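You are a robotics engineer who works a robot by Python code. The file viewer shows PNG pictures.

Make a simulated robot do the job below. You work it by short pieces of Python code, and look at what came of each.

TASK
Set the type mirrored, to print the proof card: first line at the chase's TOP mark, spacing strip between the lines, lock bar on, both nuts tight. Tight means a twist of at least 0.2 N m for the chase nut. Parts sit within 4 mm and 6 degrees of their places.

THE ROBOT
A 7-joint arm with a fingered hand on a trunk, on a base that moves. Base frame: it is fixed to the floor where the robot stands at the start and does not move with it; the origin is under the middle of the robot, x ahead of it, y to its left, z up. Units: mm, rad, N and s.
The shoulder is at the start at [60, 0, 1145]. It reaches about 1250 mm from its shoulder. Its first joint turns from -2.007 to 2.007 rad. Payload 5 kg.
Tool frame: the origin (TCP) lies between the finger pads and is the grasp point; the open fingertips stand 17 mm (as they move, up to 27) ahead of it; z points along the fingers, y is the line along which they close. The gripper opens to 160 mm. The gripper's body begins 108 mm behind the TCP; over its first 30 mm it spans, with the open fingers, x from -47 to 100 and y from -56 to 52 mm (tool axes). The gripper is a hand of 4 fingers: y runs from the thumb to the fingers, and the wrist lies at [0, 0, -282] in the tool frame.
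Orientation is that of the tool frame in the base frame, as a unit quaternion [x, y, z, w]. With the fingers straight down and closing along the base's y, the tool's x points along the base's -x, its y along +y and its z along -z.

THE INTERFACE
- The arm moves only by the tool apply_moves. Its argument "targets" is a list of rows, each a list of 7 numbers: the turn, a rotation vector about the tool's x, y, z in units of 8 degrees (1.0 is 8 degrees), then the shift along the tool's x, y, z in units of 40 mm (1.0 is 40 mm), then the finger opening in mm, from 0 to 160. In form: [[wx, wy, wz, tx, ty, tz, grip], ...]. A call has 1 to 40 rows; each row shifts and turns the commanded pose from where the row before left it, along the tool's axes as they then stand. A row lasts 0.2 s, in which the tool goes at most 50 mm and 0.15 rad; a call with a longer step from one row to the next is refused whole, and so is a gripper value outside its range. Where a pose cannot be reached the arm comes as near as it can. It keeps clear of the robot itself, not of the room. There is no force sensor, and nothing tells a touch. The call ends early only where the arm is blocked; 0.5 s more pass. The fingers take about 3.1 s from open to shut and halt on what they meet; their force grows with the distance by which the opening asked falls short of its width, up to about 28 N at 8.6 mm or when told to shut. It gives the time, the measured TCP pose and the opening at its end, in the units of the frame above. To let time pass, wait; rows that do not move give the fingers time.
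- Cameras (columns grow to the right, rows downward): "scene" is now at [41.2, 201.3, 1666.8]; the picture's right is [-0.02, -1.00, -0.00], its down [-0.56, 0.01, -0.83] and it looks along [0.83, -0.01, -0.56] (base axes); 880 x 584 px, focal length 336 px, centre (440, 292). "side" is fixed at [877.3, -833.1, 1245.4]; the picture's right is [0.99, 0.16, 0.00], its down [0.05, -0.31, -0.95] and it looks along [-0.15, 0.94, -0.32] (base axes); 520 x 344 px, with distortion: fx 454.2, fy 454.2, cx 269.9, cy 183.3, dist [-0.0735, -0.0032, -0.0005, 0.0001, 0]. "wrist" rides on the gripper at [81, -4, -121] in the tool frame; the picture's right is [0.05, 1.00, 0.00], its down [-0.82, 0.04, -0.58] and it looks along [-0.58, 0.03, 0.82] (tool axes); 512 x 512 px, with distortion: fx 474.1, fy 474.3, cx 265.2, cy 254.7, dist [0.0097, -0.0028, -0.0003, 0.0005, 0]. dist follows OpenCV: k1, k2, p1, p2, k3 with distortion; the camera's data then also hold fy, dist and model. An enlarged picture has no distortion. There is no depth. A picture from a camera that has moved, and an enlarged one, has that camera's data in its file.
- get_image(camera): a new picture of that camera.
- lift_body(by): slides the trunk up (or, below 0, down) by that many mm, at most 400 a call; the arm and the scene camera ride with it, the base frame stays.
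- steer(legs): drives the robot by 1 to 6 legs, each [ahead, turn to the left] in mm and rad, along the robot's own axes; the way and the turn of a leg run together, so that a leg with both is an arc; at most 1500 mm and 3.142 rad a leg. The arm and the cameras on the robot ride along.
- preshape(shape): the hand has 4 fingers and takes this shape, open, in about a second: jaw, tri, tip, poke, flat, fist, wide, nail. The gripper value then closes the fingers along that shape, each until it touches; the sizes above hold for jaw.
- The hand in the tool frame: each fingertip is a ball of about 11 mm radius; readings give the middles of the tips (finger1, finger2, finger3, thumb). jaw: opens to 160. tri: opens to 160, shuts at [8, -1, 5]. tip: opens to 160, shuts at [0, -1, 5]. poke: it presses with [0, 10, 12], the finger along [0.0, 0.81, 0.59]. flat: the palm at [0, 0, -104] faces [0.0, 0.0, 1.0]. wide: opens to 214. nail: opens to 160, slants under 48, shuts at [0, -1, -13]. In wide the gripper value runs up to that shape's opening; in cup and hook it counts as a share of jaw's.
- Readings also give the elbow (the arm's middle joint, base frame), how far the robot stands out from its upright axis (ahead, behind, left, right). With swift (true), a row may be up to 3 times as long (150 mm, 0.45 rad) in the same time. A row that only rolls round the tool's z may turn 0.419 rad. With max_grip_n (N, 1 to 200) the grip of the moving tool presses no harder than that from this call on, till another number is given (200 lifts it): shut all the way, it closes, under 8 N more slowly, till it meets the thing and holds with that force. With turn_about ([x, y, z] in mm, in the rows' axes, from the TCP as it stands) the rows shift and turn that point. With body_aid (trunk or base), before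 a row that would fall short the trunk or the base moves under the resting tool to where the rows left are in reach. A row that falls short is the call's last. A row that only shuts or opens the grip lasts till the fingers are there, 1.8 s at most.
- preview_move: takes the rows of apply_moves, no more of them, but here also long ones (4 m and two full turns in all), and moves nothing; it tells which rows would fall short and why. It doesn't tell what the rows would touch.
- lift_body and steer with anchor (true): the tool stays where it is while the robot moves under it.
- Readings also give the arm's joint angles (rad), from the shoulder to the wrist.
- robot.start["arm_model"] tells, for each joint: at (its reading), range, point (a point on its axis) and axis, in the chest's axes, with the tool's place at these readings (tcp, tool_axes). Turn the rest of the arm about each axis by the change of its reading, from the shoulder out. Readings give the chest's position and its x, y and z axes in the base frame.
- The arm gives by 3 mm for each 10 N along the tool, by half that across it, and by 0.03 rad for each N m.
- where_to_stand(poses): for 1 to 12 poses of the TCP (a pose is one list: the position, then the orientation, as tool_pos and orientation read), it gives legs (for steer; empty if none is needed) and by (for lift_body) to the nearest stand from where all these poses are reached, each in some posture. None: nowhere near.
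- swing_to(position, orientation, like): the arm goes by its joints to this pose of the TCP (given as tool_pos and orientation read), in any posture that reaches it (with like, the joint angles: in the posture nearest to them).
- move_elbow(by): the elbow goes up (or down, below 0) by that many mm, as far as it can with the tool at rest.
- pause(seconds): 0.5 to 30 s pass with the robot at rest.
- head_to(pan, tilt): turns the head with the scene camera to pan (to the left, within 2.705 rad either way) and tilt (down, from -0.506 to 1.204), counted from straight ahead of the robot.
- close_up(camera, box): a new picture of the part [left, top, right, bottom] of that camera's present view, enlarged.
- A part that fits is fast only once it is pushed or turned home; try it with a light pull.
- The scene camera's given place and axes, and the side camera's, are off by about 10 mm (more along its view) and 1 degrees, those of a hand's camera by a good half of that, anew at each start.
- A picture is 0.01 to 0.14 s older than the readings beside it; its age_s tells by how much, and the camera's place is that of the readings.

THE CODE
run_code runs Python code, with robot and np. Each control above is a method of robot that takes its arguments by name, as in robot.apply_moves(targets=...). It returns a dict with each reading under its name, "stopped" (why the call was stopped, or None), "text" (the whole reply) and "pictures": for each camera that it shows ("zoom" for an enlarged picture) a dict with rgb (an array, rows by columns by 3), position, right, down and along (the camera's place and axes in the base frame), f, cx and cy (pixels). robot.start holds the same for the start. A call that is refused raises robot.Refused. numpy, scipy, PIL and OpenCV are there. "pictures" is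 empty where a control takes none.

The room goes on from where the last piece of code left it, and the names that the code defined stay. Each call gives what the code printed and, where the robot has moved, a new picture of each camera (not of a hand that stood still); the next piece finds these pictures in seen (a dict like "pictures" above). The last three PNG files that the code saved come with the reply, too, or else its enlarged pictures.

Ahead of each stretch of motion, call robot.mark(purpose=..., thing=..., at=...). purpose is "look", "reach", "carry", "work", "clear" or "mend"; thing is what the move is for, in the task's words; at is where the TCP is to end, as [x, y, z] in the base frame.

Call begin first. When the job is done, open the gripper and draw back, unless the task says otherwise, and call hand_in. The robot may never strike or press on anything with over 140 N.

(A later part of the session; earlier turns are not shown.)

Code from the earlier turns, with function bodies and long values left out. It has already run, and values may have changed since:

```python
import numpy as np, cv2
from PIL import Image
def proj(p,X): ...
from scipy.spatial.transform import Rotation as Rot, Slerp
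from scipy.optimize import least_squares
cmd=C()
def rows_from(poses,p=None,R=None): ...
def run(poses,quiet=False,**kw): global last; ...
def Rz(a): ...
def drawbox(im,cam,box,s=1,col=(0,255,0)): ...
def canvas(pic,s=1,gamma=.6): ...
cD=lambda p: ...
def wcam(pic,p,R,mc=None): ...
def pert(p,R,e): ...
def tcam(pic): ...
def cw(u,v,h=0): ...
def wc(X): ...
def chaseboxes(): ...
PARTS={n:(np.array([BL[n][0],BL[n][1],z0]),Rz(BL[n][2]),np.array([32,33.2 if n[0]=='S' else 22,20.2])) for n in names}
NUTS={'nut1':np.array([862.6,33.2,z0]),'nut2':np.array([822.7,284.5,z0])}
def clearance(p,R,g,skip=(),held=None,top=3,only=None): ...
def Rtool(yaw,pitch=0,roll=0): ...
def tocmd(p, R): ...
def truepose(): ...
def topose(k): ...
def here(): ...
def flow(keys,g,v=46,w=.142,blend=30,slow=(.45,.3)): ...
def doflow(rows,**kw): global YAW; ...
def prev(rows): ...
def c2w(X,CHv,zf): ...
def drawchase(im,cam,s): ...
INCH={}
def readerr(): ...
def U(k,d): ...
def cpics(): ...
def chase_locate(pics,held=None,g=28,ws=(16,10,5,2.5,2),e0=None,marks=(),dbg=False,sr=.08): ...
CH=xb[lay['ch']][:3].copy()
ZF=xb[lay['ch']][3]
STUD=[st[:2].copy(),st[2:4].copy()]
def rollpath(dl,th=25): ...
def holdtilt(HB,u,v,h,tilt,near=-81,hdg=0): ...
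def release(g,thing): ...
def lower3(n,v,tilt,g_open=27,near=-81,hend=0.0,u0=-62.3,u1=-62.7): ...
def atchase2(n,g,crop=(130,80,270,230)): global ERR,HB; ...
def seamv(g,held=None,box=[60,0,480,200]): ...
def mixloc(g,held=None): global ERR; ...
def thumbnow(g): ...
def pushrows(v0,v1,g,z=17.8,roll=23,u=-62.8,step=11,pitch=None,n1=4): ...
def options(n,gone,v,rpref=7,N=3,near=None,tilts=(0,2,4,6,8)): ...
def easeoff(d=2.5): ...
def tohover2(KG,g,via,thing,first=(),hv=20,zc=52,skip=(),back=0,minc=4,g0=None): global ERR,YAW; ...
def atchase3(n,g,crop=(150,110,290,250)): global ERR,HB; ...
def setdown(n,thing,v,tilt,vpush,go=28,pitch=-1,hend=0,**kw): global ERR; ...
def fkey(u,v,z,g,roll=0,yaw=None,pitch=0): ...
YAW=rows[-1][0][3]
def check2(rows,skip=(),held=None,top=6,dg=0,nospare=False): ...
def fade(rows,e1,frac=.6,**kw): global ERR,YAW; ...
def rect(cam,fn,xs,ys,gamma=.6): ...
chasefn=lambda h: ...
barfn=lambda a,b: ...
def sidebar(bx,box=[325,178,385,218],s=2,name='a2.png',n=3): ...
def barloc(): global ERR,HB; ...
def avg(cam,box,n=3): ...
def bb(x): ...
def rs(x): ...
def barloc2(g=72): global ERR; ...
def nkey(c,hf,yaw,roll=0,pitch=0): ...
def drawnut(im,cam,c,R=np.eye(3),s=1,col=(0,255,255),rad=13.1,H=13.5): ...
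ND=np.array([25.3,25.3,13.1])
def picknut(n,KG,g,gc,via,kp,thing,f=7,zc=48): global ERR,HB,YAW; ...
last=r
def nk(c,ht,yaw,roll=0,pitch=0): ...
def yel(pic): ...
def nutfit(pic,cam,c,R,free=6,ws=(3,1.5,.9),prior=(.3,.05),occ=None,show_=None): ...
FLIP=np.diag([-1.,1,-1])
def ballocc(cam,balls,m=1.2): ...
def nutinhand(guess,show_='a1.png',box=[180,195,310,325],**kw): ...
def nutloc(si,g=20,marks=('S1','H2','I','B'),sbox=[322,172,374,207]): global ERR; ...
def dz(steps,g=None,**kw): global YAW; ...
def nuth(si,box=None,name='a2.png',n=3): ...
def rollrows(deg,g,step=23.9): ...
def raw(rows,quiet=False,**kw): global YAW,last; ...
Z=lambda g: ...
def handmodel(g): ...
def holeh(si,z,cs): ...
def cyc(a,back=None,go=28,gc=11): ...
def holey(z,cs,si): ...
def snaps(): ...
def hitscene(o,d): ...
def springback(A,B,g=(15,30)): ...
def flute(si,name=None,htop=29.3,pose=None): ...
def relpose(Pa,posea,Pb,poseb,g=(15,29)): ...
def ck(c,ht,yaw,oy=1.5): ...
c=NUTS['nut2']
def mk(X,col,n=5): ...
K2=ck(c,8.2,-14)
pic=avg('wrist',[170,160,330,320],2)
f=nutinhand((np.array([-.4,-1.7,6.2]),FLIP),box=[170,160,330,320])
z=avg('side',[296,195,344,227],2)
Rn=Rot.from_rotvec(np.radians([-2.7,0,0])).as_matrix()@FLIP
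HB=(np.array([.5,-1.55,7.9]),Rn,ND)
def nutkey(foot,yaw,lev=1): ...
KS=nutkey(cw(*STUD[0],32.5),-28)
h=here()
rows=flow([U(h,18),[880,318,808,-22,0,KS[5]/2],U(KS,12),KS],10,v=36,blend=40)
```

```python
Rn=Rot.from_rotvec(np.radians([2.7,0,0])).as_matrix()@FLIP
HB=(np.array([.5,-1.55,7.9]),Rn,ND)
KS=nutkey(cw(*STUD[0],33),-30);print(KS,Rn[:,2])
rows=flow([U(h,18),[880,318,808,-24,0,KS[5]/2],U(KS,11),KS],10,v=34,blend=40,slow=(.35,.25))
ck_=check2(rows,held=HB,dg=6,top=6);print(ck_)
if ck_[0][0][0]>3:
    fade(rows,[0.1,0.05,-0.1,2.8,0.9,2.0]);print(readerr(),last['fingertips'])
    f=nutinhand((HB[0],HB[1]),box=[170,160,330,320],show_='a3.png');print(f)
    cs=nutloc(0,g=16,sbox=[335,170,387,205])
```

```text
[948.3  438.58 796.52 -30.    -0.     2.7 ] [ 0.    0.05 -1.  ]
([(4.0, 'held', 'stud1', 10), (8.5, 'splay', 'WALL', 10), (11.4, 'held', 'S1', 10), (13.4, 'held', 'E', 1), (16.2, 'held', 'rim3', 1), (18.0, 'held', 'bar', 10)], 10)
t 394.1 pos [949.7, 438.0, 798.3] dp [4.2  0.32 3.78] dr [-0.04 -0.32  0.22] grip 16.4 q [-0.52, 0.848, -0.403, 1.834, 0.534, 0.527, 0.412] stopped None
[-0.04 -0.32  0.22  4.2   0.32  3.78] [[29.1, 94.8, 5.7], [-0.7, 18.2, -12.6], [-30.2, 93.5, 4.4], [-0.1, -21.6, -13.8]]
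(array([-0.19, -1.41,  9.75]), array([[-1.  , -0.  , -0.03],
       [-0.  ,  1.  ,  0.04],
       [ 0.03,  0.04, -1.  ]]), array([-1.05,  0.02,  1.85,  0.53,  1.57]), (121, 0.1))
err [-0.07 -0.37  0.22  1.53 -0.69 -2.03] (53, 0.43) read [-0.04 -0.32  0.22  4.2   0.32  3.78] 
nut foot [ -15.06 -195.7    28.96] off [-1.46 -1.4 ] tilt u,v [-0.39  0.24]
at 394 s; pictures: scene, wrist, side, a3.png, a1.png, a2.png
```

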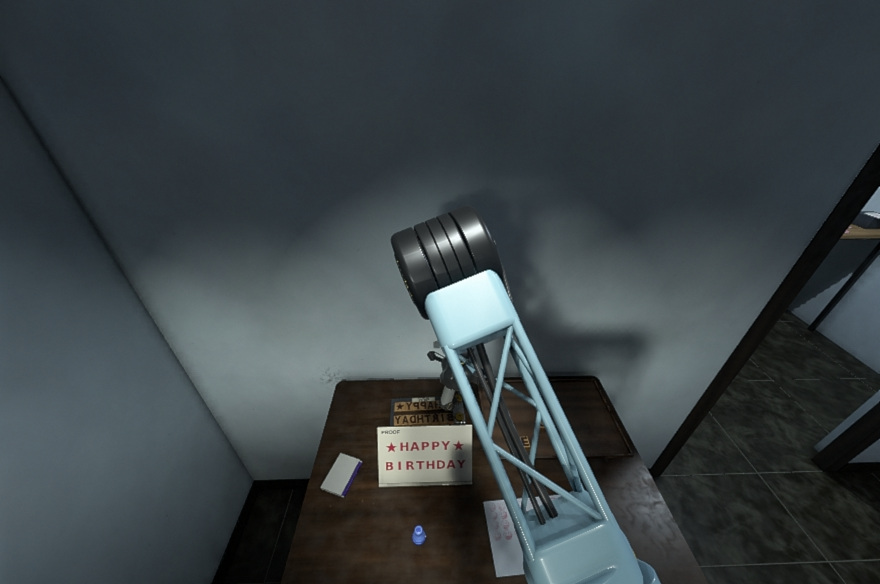

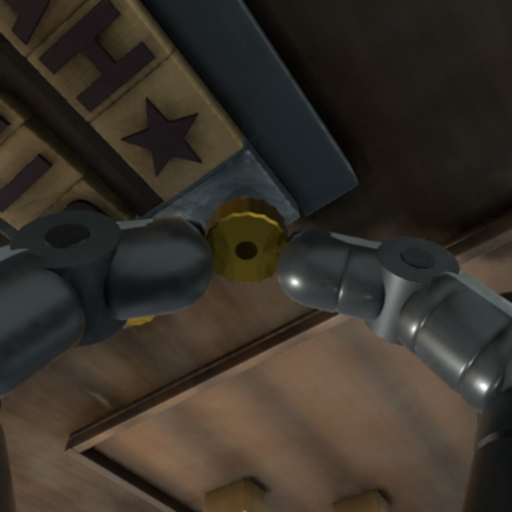

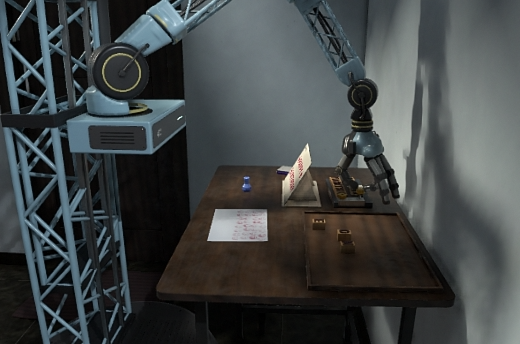

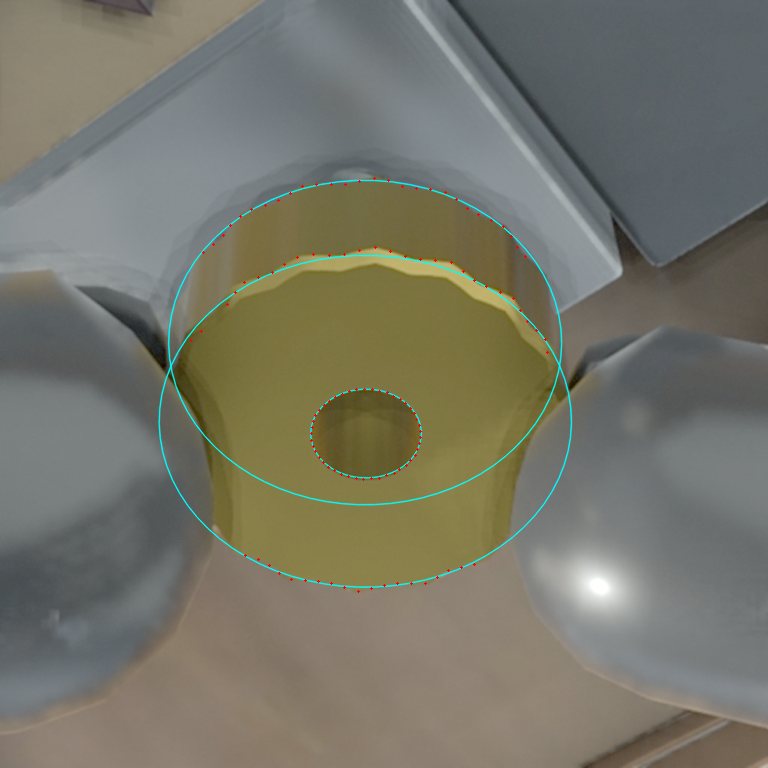

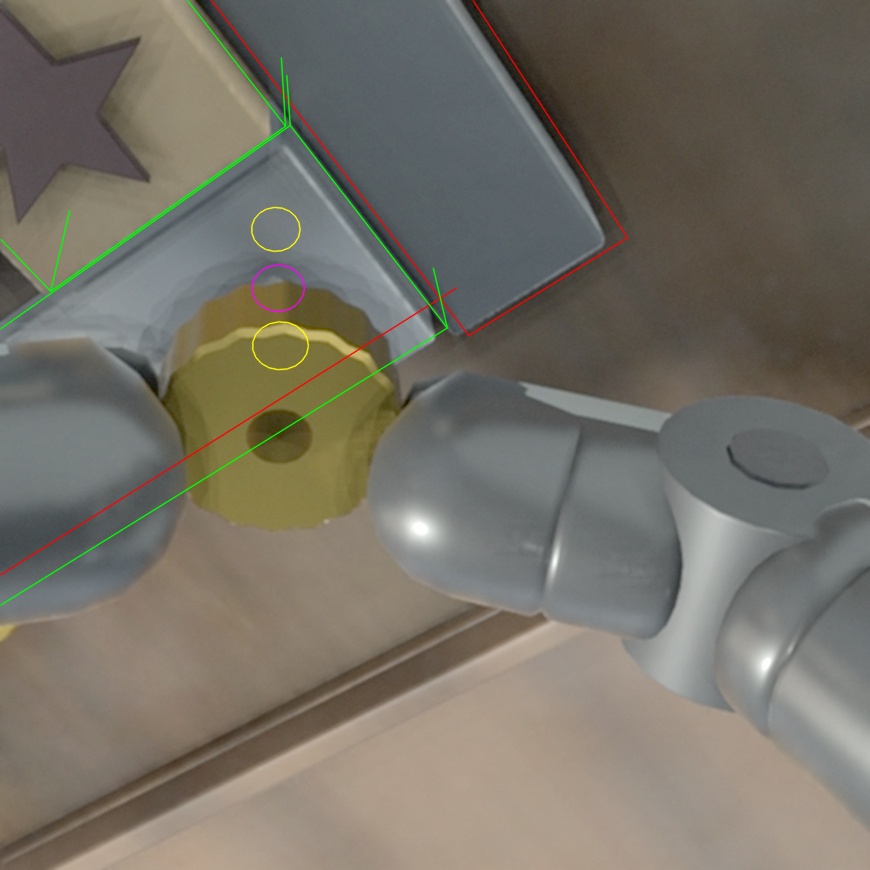

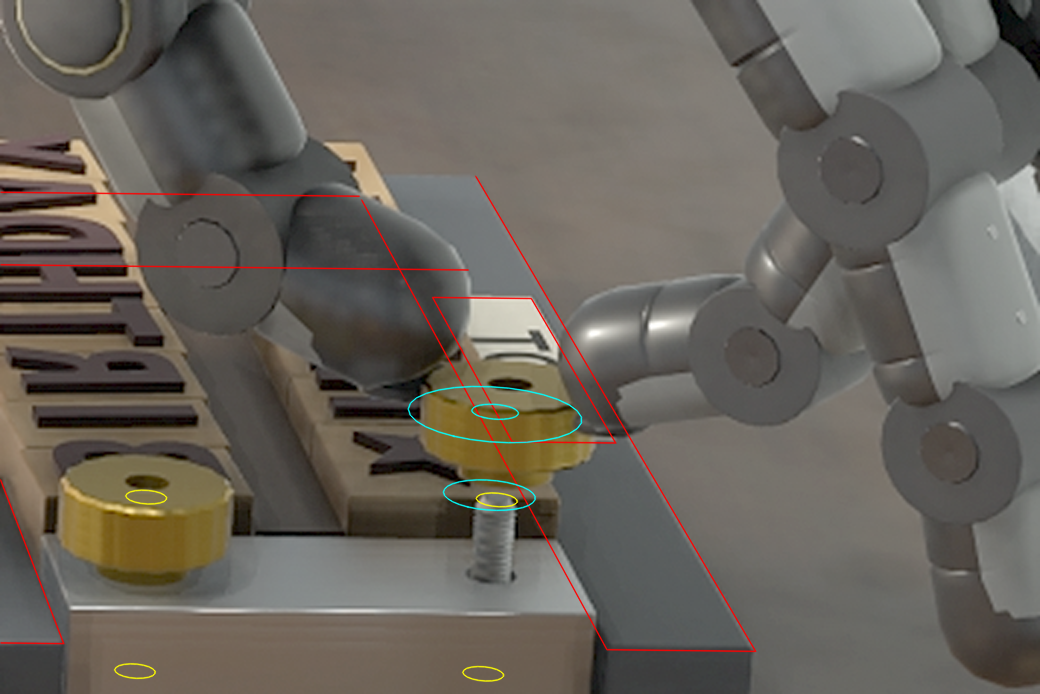

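```python
ERR=np.array([0.03,-0.15,0.05,3.3,0.6,2.6])
cp=cpics()
for ws in ((6,3,2),(10,5,2.5,2)):
  for marks in ((),('S1','H2','I')):
    print(ws,marks,chase_locate(cp,(HB[0],HB[1],np.array([26,26,13.])),24,ws=ws,e0=ERR,marks=marks,dbg=True))
pic=avg('wrist',[0,0,380,380],2);cam=wcam(pic,*truepose());im=canvas(pic,2.2,.45);drawchase(im,cam,2.2)
for m in ('bar','B','S1','H2','I'): drawbox(im,cam,PARTS[m],2.2)
Image.fromarray(im).save('a1.png');print(pic['rgb'].shape,CH,INCH)
```

```text
{0: (1, -0.0)}
{0: (2, -0.0), 6: (3, -0.1)}
(6, 3, 2) () (array([-0.03, -0.32,  0.22,  3.51,  1.41,  2.08]), (12, 0.05))
{6: (3, 1.0)}
(6, 3, 2) ('S1', 'H2', 'I') (array([-0.09, -0.39,  0.19,  1.9 , -0.31, -0.99]), (49, 0.6))
{0: (1, -0.0)}
{0: (2, -0.0), 6: (3, -0.1)}
(10, 5, 2.5, 2) () (array([-0.03, -0.32,  0.22,  3.51,  1.41,  2.08]), (12, 0.05))
{0: (1, 1.2)}
{0: (2, 1.2), 6: (3, -0.7)}
(10, 5, 2.5, 2) ('S1', 'H2', 'I') (array([-0.03, -0.29,  0.21,  3.65,  0.73,  1.14]), (69, 0.57))
(512, 512, 3) [929.7  633.56   9.25] {'S2': 1, 'Y2': 1, 'P2': 1, 'P1': 1, 'A1': 1, 'H2': 1, 'S1': 1, 'strip': 1, 'B': 1, 'I': 1, 'R': 1, 'T': 1, 'H1': 1, 'D': 1, 'A2': 1, 'Y1': 1, 'bar': 1}
at 394 s; pictures: a1.png
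```

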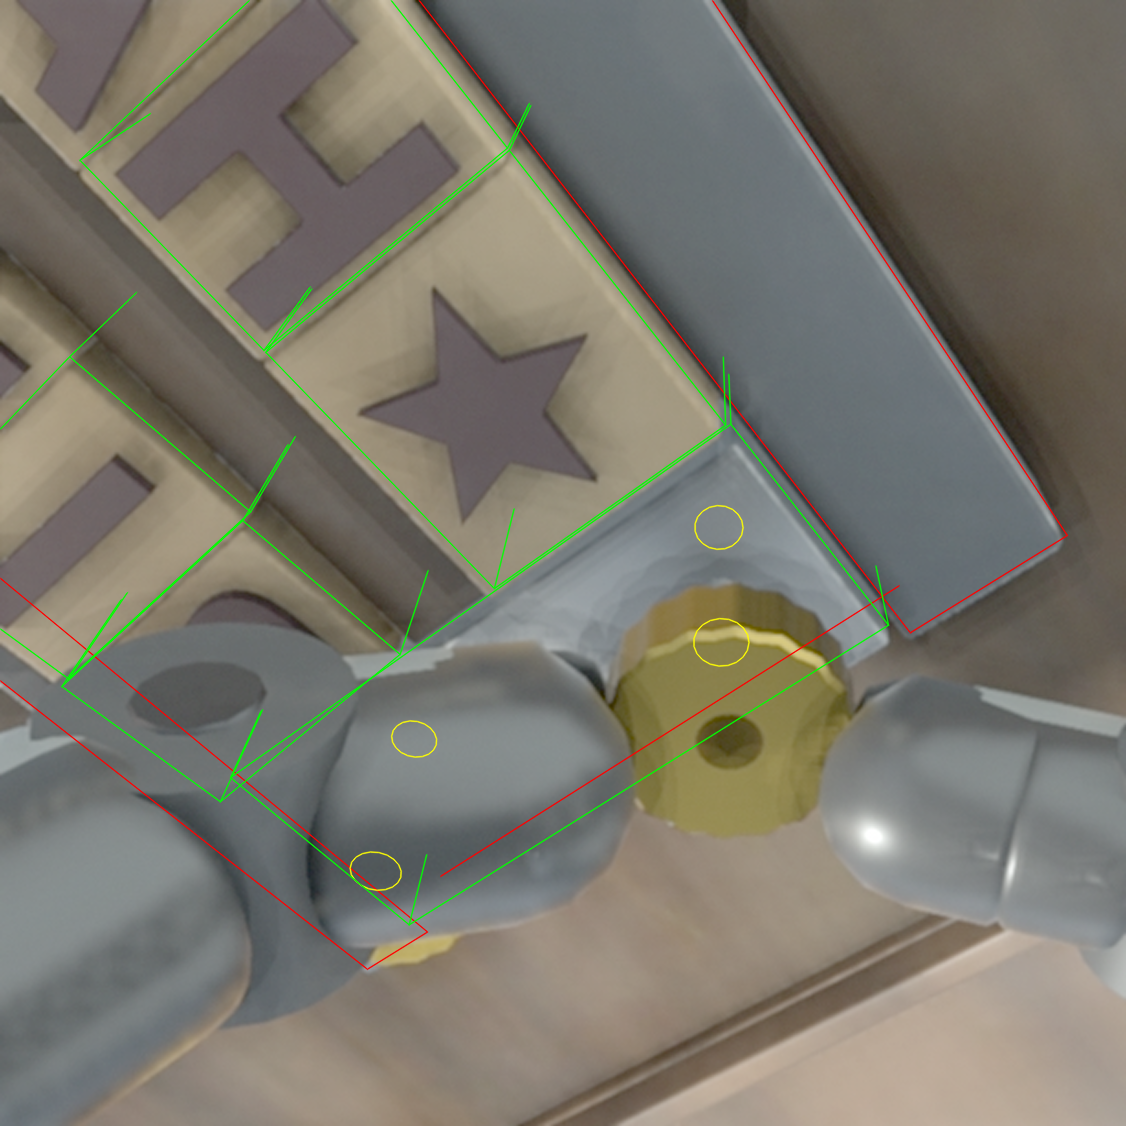

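```python
pc=avg('wrist',[225,130,375,280],4);cam=wcam(pc,*truepose());im=canvas(pc,2,.45);drawchase(im,cam,2)
t=np.linspace(0,6.3,40)
for r_ in (3,3.6): Uv=proj(cam,c2w(np.c_[STUD[0][0]+r_*np.cos(t),STUD[0][1]+r_*np.sin(t),15+0*t],CH,ZF))*2;cv2.polylines(im,[np.int32((Uv-.5)*16)],True,(255,0,255),1,cv2.LINE_AA,4)
Image.fromarray(im).save('a1.png')
zs=avg('side',[346,180,372,197.2],6);Image.fromarray(canvas(zs,2,.55)).save('a2.png');cs=cD(zs)
print('stud top',proj(cs,cw(*STUD[0],28))*2,'stud at bar',proj(cs,cw(*STUD[0],15))*2,zs['rgb'].shape)
print({k:(wc(v[0]),v[2]) for k,v in chaseboxes().items()})
```

```text
stud top [[546.66 538.01]] stud at bar [[537.28 658.13]] (347, 520, 3)
{'cTOP': (array([  11.  , -101.63,    0.  ]), array([ 22.  , 226.26,  11.87])), 'cLEFT': (array([-39.95,   5.75,   0.  ]), array([79.91, 11.5 , 11.87])), 'cNEAR': (array([ -85.66, -101.63,    0.  ]), array([ 11.5 , 226.26,  11.87])), 'cFLOOR': (array([ -34.7 , -101.63,   -5.  ]), array([113.41, 226.26,   5.  ]))}
at 394 s; pictures: a1.png, a2.png
```

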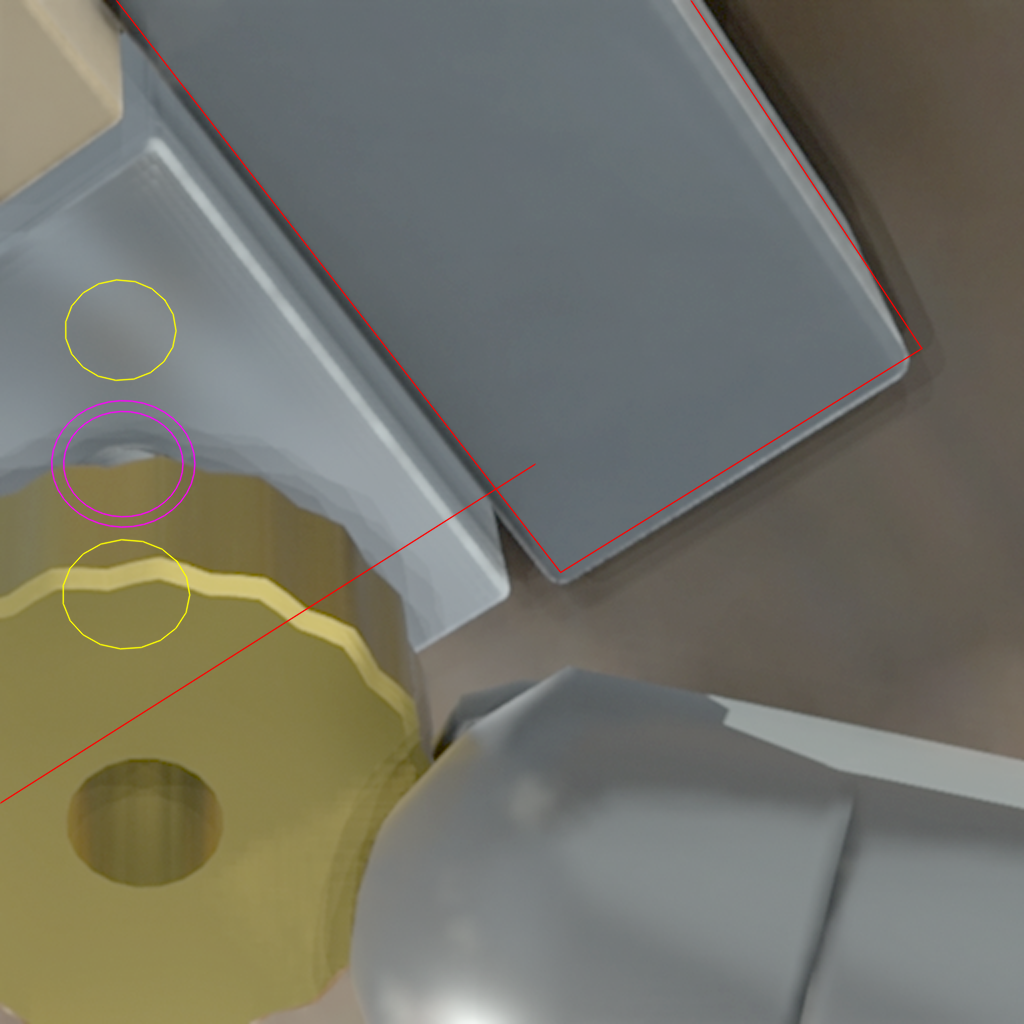

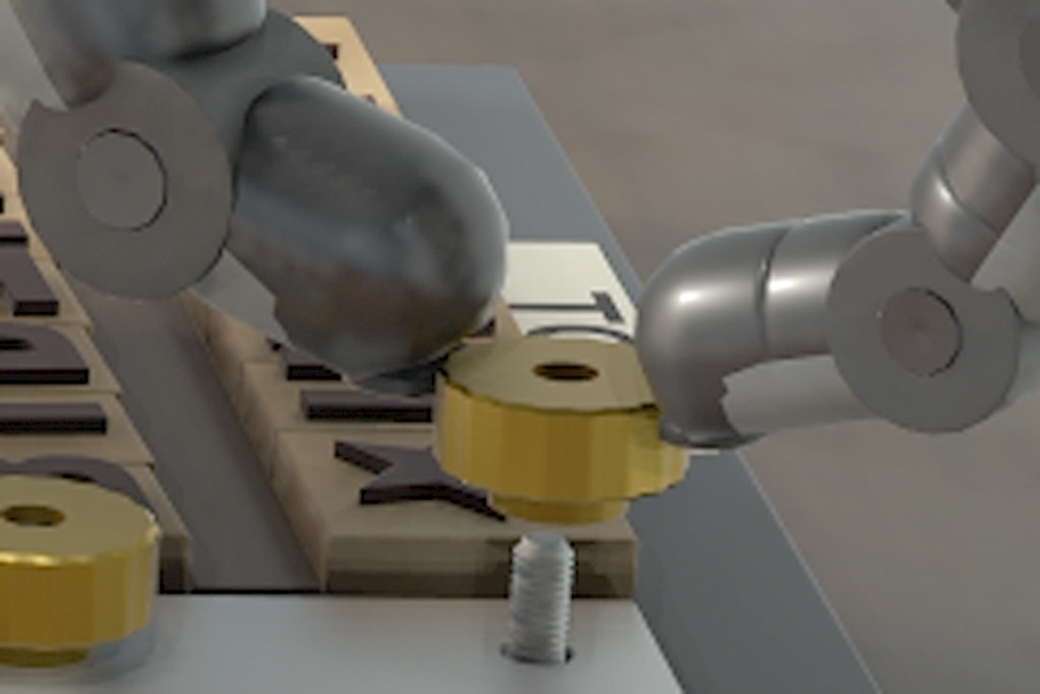

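```python
def tri(pc,zs,corners,hole_w,hole_s,stud_s,e0):
    cs=cD(zs);so=np.array(stud_s)-proj(cs,cw(*STUD[0],28))[0]*2
    def res(x):
        cam=wcam(pc,*pert(cmd.p,cmd.R,x[:6]));X=cw(*x[6:])
        return np.r_[np.concatenate([(proj(cam,cw(*P))[0]*2-u)/4 for P,u in corners]),(proj(cam,X)[0]*2-hole_w)/2,(proj(cs,X)[0]*2+so-hole_s)/1.5,(x[:6]-e0)/np.array([.12]*3+[1,1,.6])]
    s=least_squares(res,np.r_[e0,*STUD[0],45]);return s.x,s.fun
x,fun=tri(pc,zs,[((0,-214.76,11.87),(559,587)),((22,-214.76,11.87),(913,370))],(145,822),(566.5,371.5),(544,537),np.array([0.02,-0.18,0.08,3.3,0.5,2.5]))
print(x[:6],'bore top',x[6:],'off',x[6:8]-STUD[0],fun.round(1))
p,R=pert(cmd.p,cmd.R,x[:6]);top=R.T@(cw(*x[6:])-p);print('top in tool',top,'foot',top-HB[1][:,2]*14)
```

```text
[ 0.02 -0.19  0.09  3.95  1.48  2.65] bore top [ -12.61 -194.27   45.78] off [0.99 0.03] [-0.9  0.7  1.  -0.9 -0.   0.   0.1  0.   0.  -0.   0.1  0.7  1.   0.3]
top in tool [ 0.07 -0.92 -4.21] foot [ 0.07 -1.58  9.77]
at 394 s; pictures: none, as the robot has not moved
```

```python
ERR=x[:6].copy();HB=(np.array([.07,-1.58,8.9]),HB[1],ND)
du=Rz(CH[2])@np.array([-1.15,0,0]);p0=cmd.p.copy()
run([(p0+du*a+[0,0,b],cmd.R.copy(),10) for a,b in((.8,-.8),(1,-2),(1,-3.6),(1,-5.2),(1,-6.5))])
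f=nutinhand((HB[0],HB[1]),box=[170,160,330,320]);print(f)
zs=avg('side',[346,180,372,197.2],4);Image.fromarray(canvas(zs,2,.55)).save('a2.png')
```

```text
t 395.5 pos [948.0, 438.6, 790.9] dp [3.64 1.1  2.88] dr [ 0.01 -0.16 -0.1 ] grip 15.8 q [-0.517, 0.855, -0.398, 1.834, 0.539, 0.522, 0.414] stopped None
(array([ 0.75, -1.15,  9.29]), array([[-1.  , -0.  , -0.08],
       [-0.  ,  1.  ,  0.03],
       [ 0.08,  0.03, -1.  ]]), array([-0.34,  0.15,  0.42,  1.22,  4.47]), (120, 0.09))
at 396 s; pictures: scene, wrist, side, a1.png, a2.png
```

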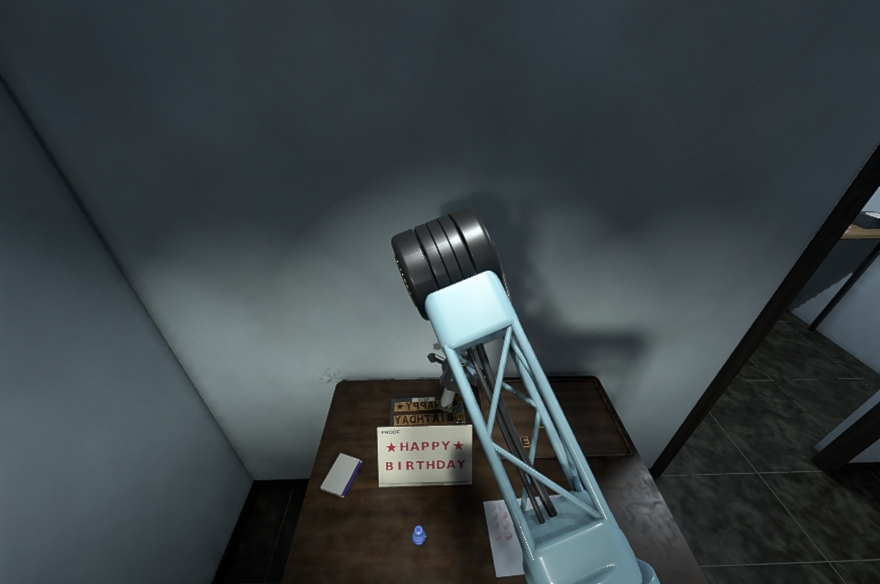

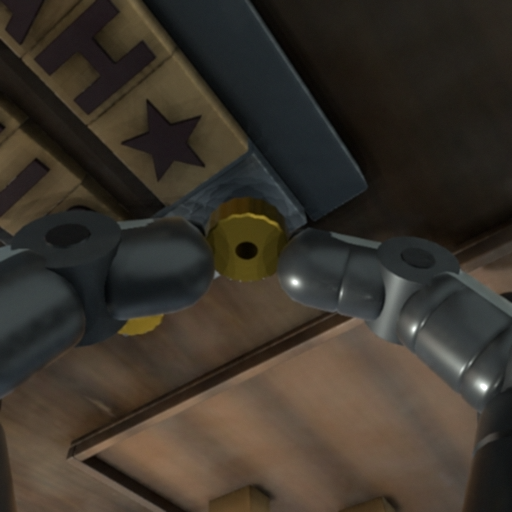

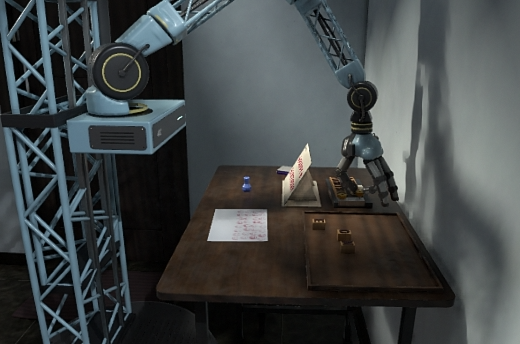

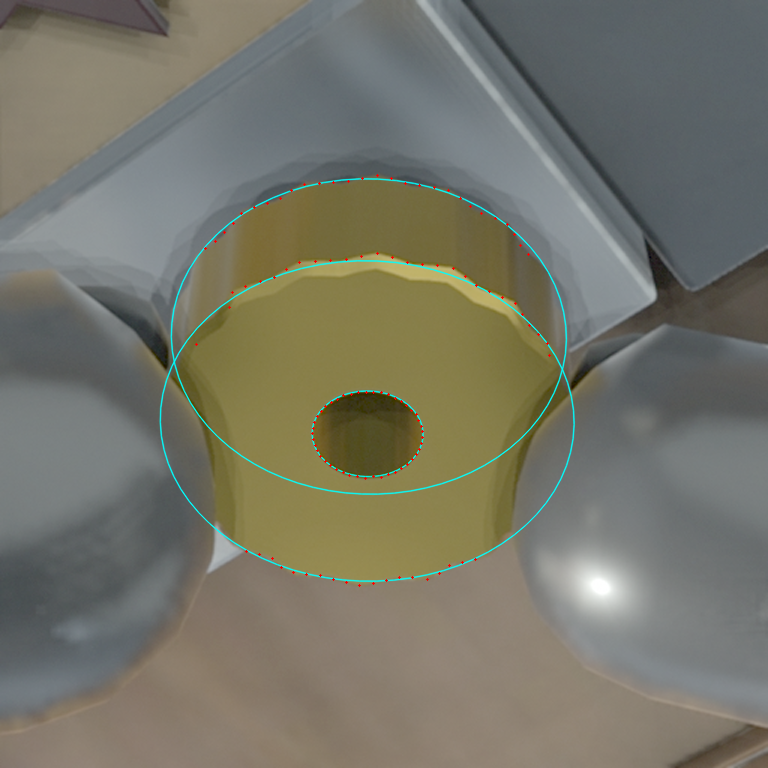

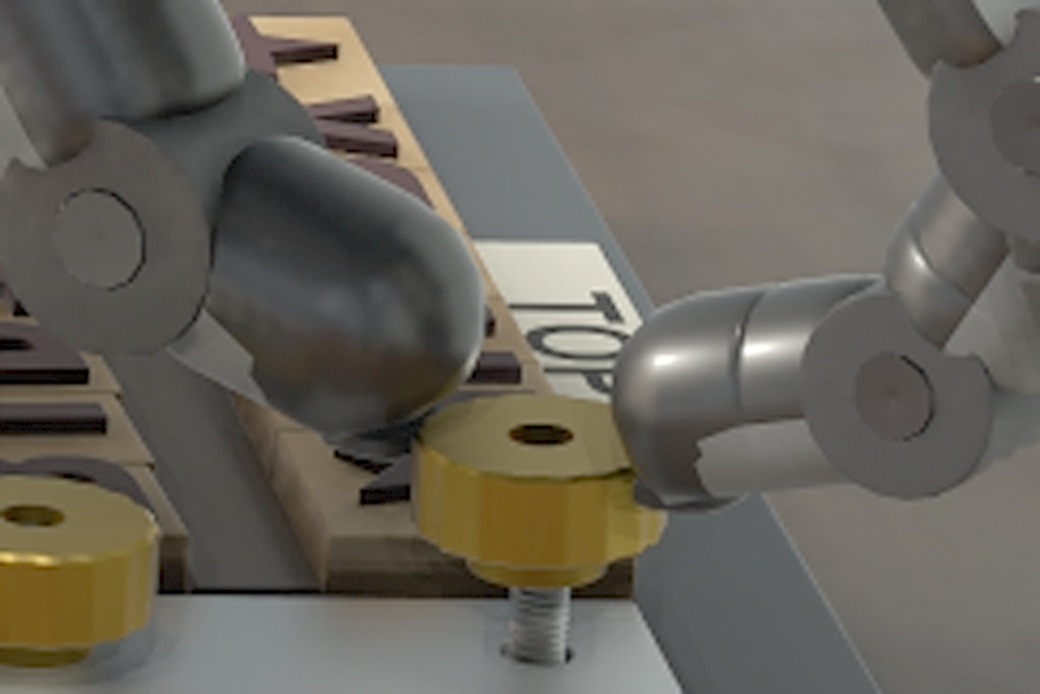

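```python
ERR=np.array([0.02,-0.15,-0.02,3.0,1.2,2.4])
du=Rz(CH[2])@np.array([.65,.35,0]);p0=cmd.p.copy()
run([(p0+du*a+[0,0,b],cmd.R.copy(),10) for a,b in((.8,-1.2),(1,-3),(1,-4.8),(1,-6.2))])
print(wc(truepose()[0]),last['fingertips'])
f=nutinhand((HB[0],HB[1]),box=[170,160,330,320]);print(f)
z,cs=nuth(0);print(holey(z,cs,0))
```

```text
t 396.6 pos [949.6, 438.1, 787.0] dp [4.65 0.15 5.18] dr [-0.04 -0.07 -0.2 ] grip 15.8 q [-0.513, 0.864, -0.393, 1.831, 0.541, 0.517, 0.414] stopped None
[ -13.26 -194.82   28.66] [[29.1, 94.8, 5.7], [0.1, 19.7, -11.9], [-30.2, 93.5, 4.4], [-0.1, -21.6, -13.8]]
(array([ 0.75, -1.2 ,  9.75]), array([[-1.  ,  0.  , -0.04],
       [-0.  ,  1.  ,  0.06],
       [ 0.04,  0.06, -1.  ]]), array([ 0.1 ,  0.49,  0.86, -0.48,  2.52]), (124, 0.09))
(np.float64(529.9), np.float64(372.9), np.float64(14.49))
at 397 s; pictures: scene, wrist, side, a1.png, a2.png
```

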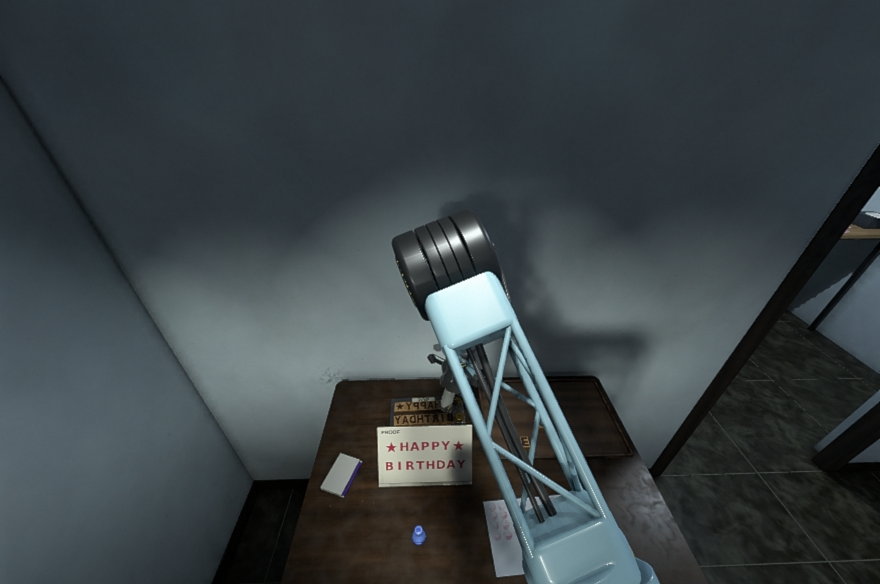

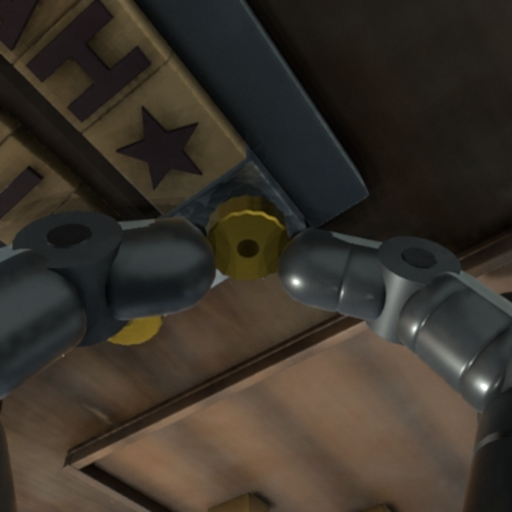

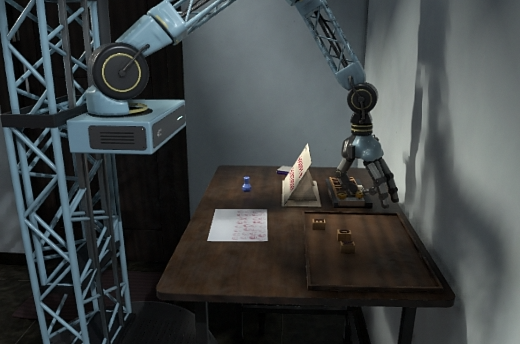

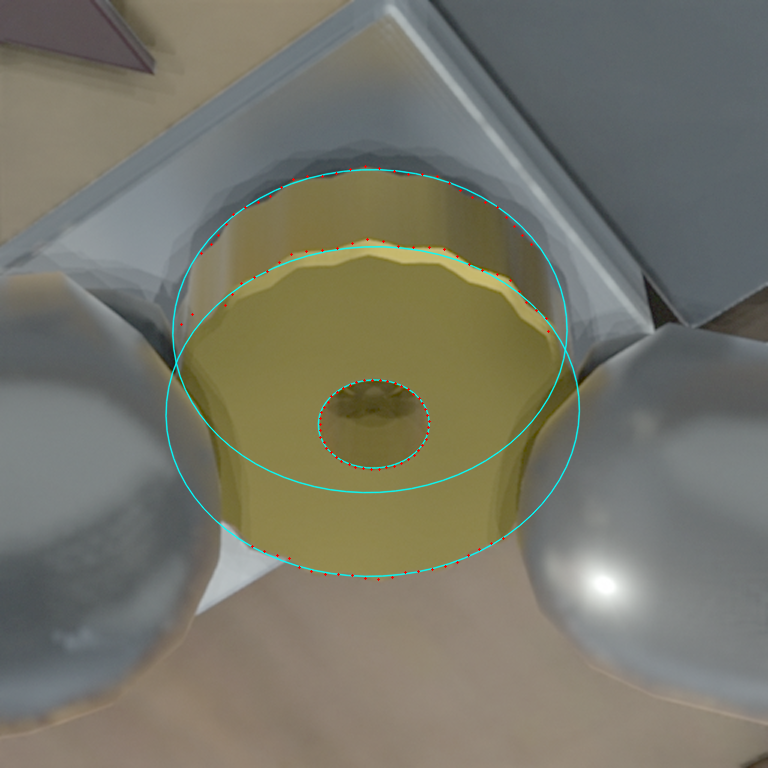

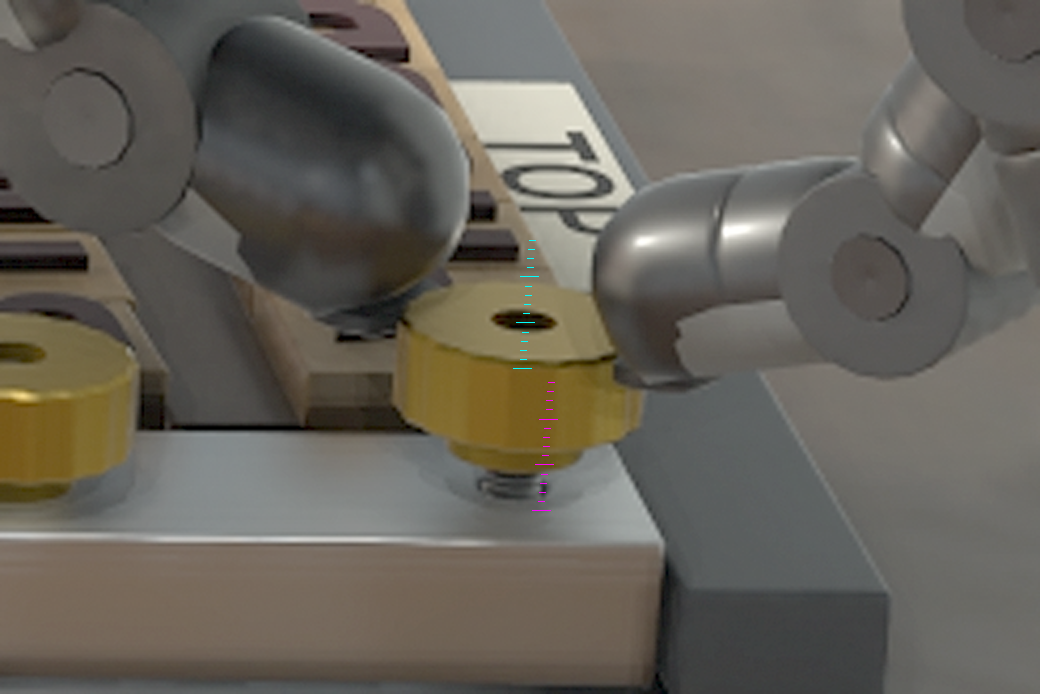

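```python
robot.mark(purpose='work',thing='chase nut',at=[float(x) for x in cw(*STUD[0],26).round()])
h=here();k=nk(cw(*STUD[0],0),27.6,-42);k[:3]+=Rz(CH[2])@[0.1,-0.3,0];print(h,k)
P=[(*tocmd(*topose(h+(k-h)*a)),10) for a in (.35,1)]
rr=rows_from(P);print(np.round(rr,2))
y0=YAW
r=raw(rr+[[0,0,a/8,0,0,0,10] for a in (16,23.5,23.5,23,18,9)],max_grip_n=7);YAW=here()[3];print(here())
z,cs=nuth(0)
```

```text
[947.95 439.15 784.22 -29.92  -0.03   2.91] [947.67 439.32 783.16 -42.     0.     0.  ]
[[ 0.13 -0.02  0.53  0.   -0.    0.01 10.  ]
 [ 0.24 -0.02  0.98 -0.   -0.01  0.02 10.  ]]
t 398.6 yaw -155.1 err [ 0.12 -0.21 -0.11  2.33  0.78  3.94] grip 16.3 [-0.3, 17.9, -11.9] [0.4, -21.0, -14.0] q [-0.782, 1.038, -0.81, 1.81, 1.061, 0.801, 2.217] None
[ 947.67  439.32  783.16 -155.      0.      0.  ]
at 399 s; pictures: scene, wrist, side, a2.png
```

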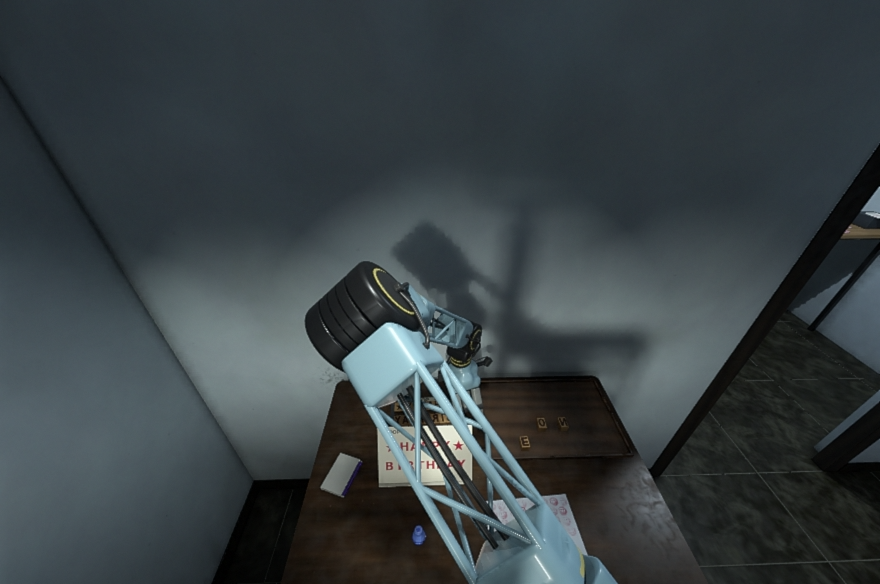

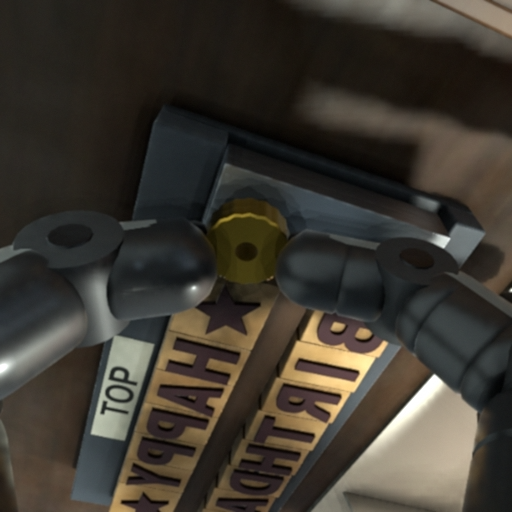

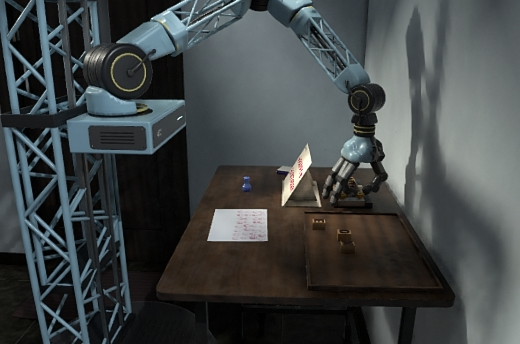

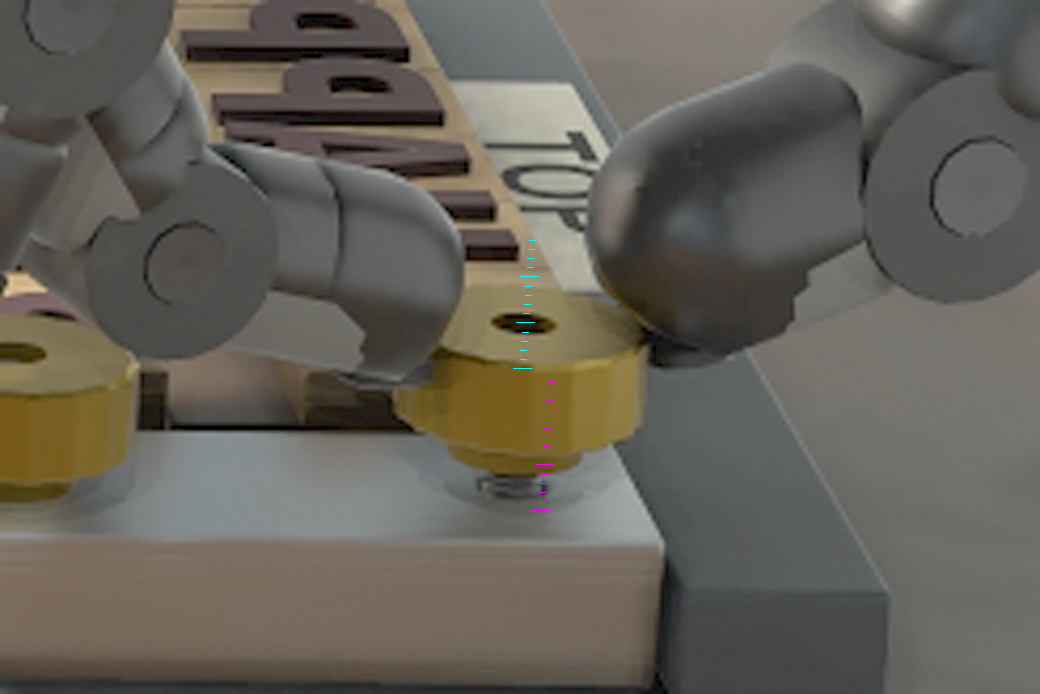

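```python
rows=[Z(28),[0,0,-1,0,0,1.3/40,28]]+[[0,0,-a/8,0,0,0,28] for a in(20,23.8,23.8,23.8,19,9.6)]+[Z(11)]+rollrows(126,11)+cyc(126)
raw(rows);print(here())
raw(cyc(126)+cyc(126))
def holey2(z,x0=262,y0=170):
    G=z['rgb'].astype(float).mean(2);Ws=cv2.GaussianBlur(G,(0,0),3);W=Ws[150:186,x0-3:x0+4].mean(1);cy=150+int(W.argmin());cx=x0
    for _ in range(3):
        W=G[cy-9:cy+10,cx-21:cx+22];bg=np.percentile(W,75);lo=np.percentile(W,12);m=np.clip((bg-W)/(bg-lo),0,1);m=np.clip((m-.25)/.35,0,1)
        yy,xx=np.mgrid[cy-9:cy+10,cx-21:cx+22];y=(m*yy).sum()/m.sum()+.5;x=(m*xx).sum()/m.sum()+.5;cy,cx=int(y),int(x)
    return round(2*x,1),round(2*y,1)
z,cs=nuth(0);print(holey2(z))
```

```text
t 409.3 yaw -153.0 err [ 0.12 -0.21 -0.52  1.73  0.68  3.44] grip 16.6 [-0.3, 17.9, -11.9] [0.4, -21.0, -14.0] q [-0.787, 1.045, -0.817, 1.808, 1.07, 0.805, 2.185] None
[ 947.67  439.32  781.86 -153.      0.      0.  ]
t 419.7 yaw -153.0 err [ 0.08 -0.05  0.05  1.93  0.38  3.44] grip 15.7 [-0.3, 17.9, -11.9] [0.4, -21.0, -14.0] q [-0.791, 1.052, -0.826, 1.805, 1.077, 0.815, 2.175] None
(np.float64(522.9), np.float64(335.4))
at 420 s; pictures: scene, wrist, side, a2.png
```

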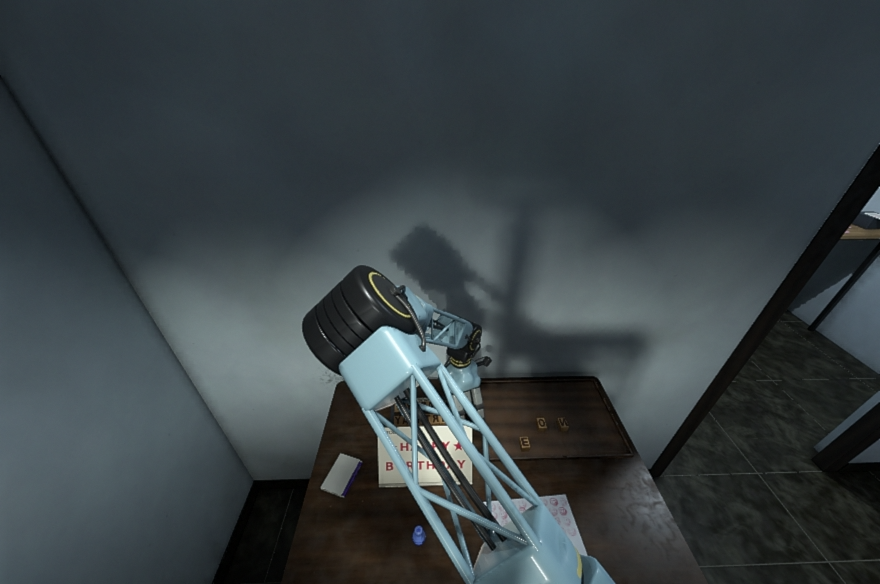

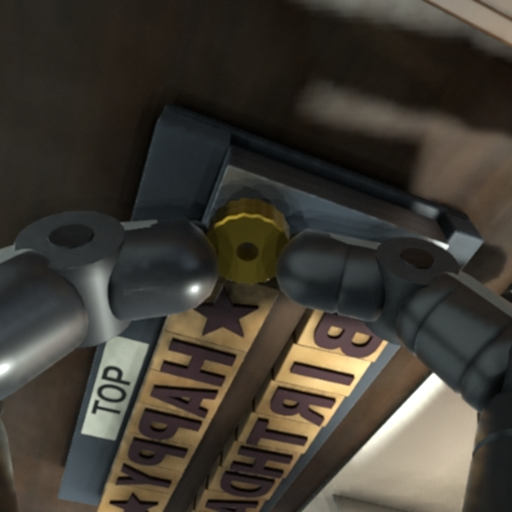

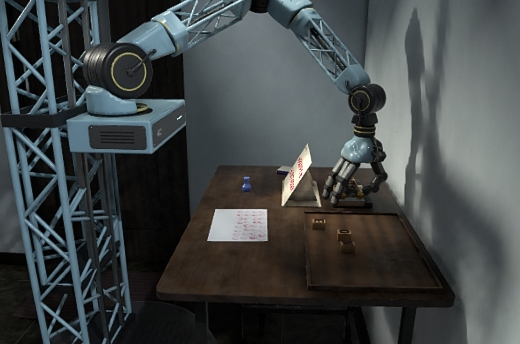

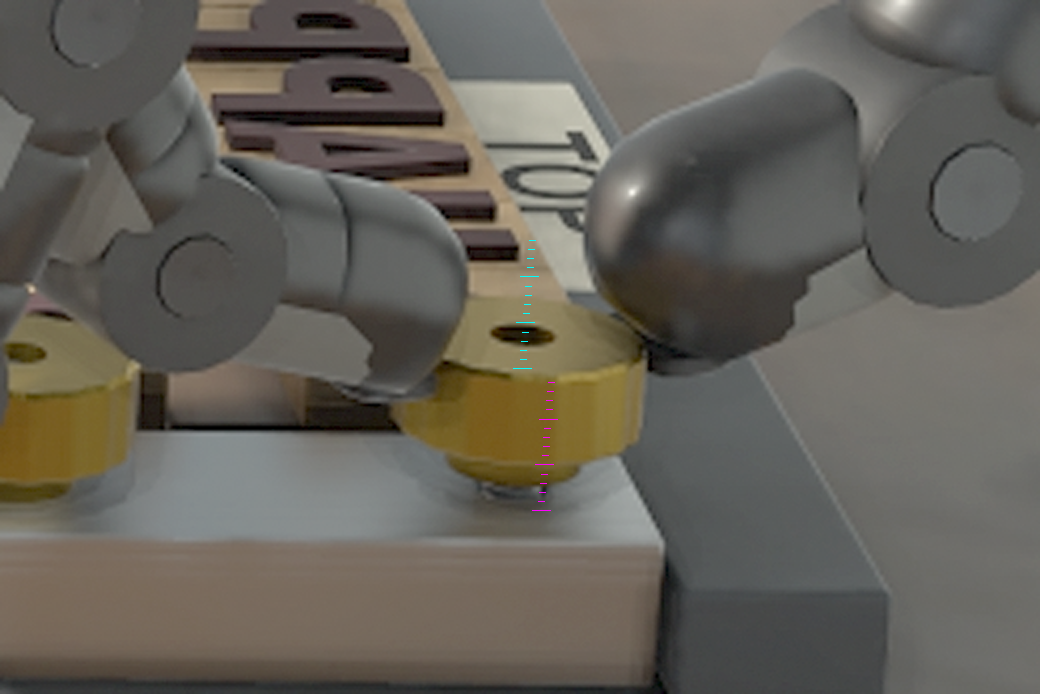

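```python
rows=[Z(28),[0,0,-1,0,0,1.0/40,28]]+[[0,0,-a/8,0,0,0,28] for a in(20,23.5,23.5,23,19,9)]+[Z(11)]+rollrows(126,11)+cyc(126)
raw(rows)
raw(cyc(126)+cyc(126))
z,cs=nuth(0);print(holey2(z))
raw(cyc(126))
z,cs=nuth(0);print(holey2(z),here())
```

```text
t 430.6 yaw -153.0 err [ 0.22 -0.27 -0.36  2.33  0.18  4.74] grip 15.8 [-0.3, 17.9, -11.9] [0.4, -21.0, -14.0] q [-0.794, 1.054, -0.829, 1.808, 1.086, 0.813, 2.175] None
t 441.6 yaw -153.0 err [ 0.24 -0.01  0.05  2.43 -0.22  4.54] grip 17.1 [-0.1, 19.6, -12.1] [0.3, -22.4, -14.2] q [-0.803, 1.066, -0.846, 1.805, 1.101, 0.833, 2.159] None
(np.float64(521.8), np.float64(347.2))
t 447.4 yaw -153.0 err [ 0.24 -0.01 -0.36  2.23  0.38  4.14] grip 15.3 [-0.1, 17.9, -11.6] [0.4, -20.4, -14.1] q [-0.801, 1.065, -0.843, 1.806, 1.1, 0.829, 2.162] None
(np.float64(521.6), np.float64(349.8)) [ 947.67  439.32  780.86 -153.      0.      0.  ]
at 447 s; pictures: scene, wrist, side, a2.png
```

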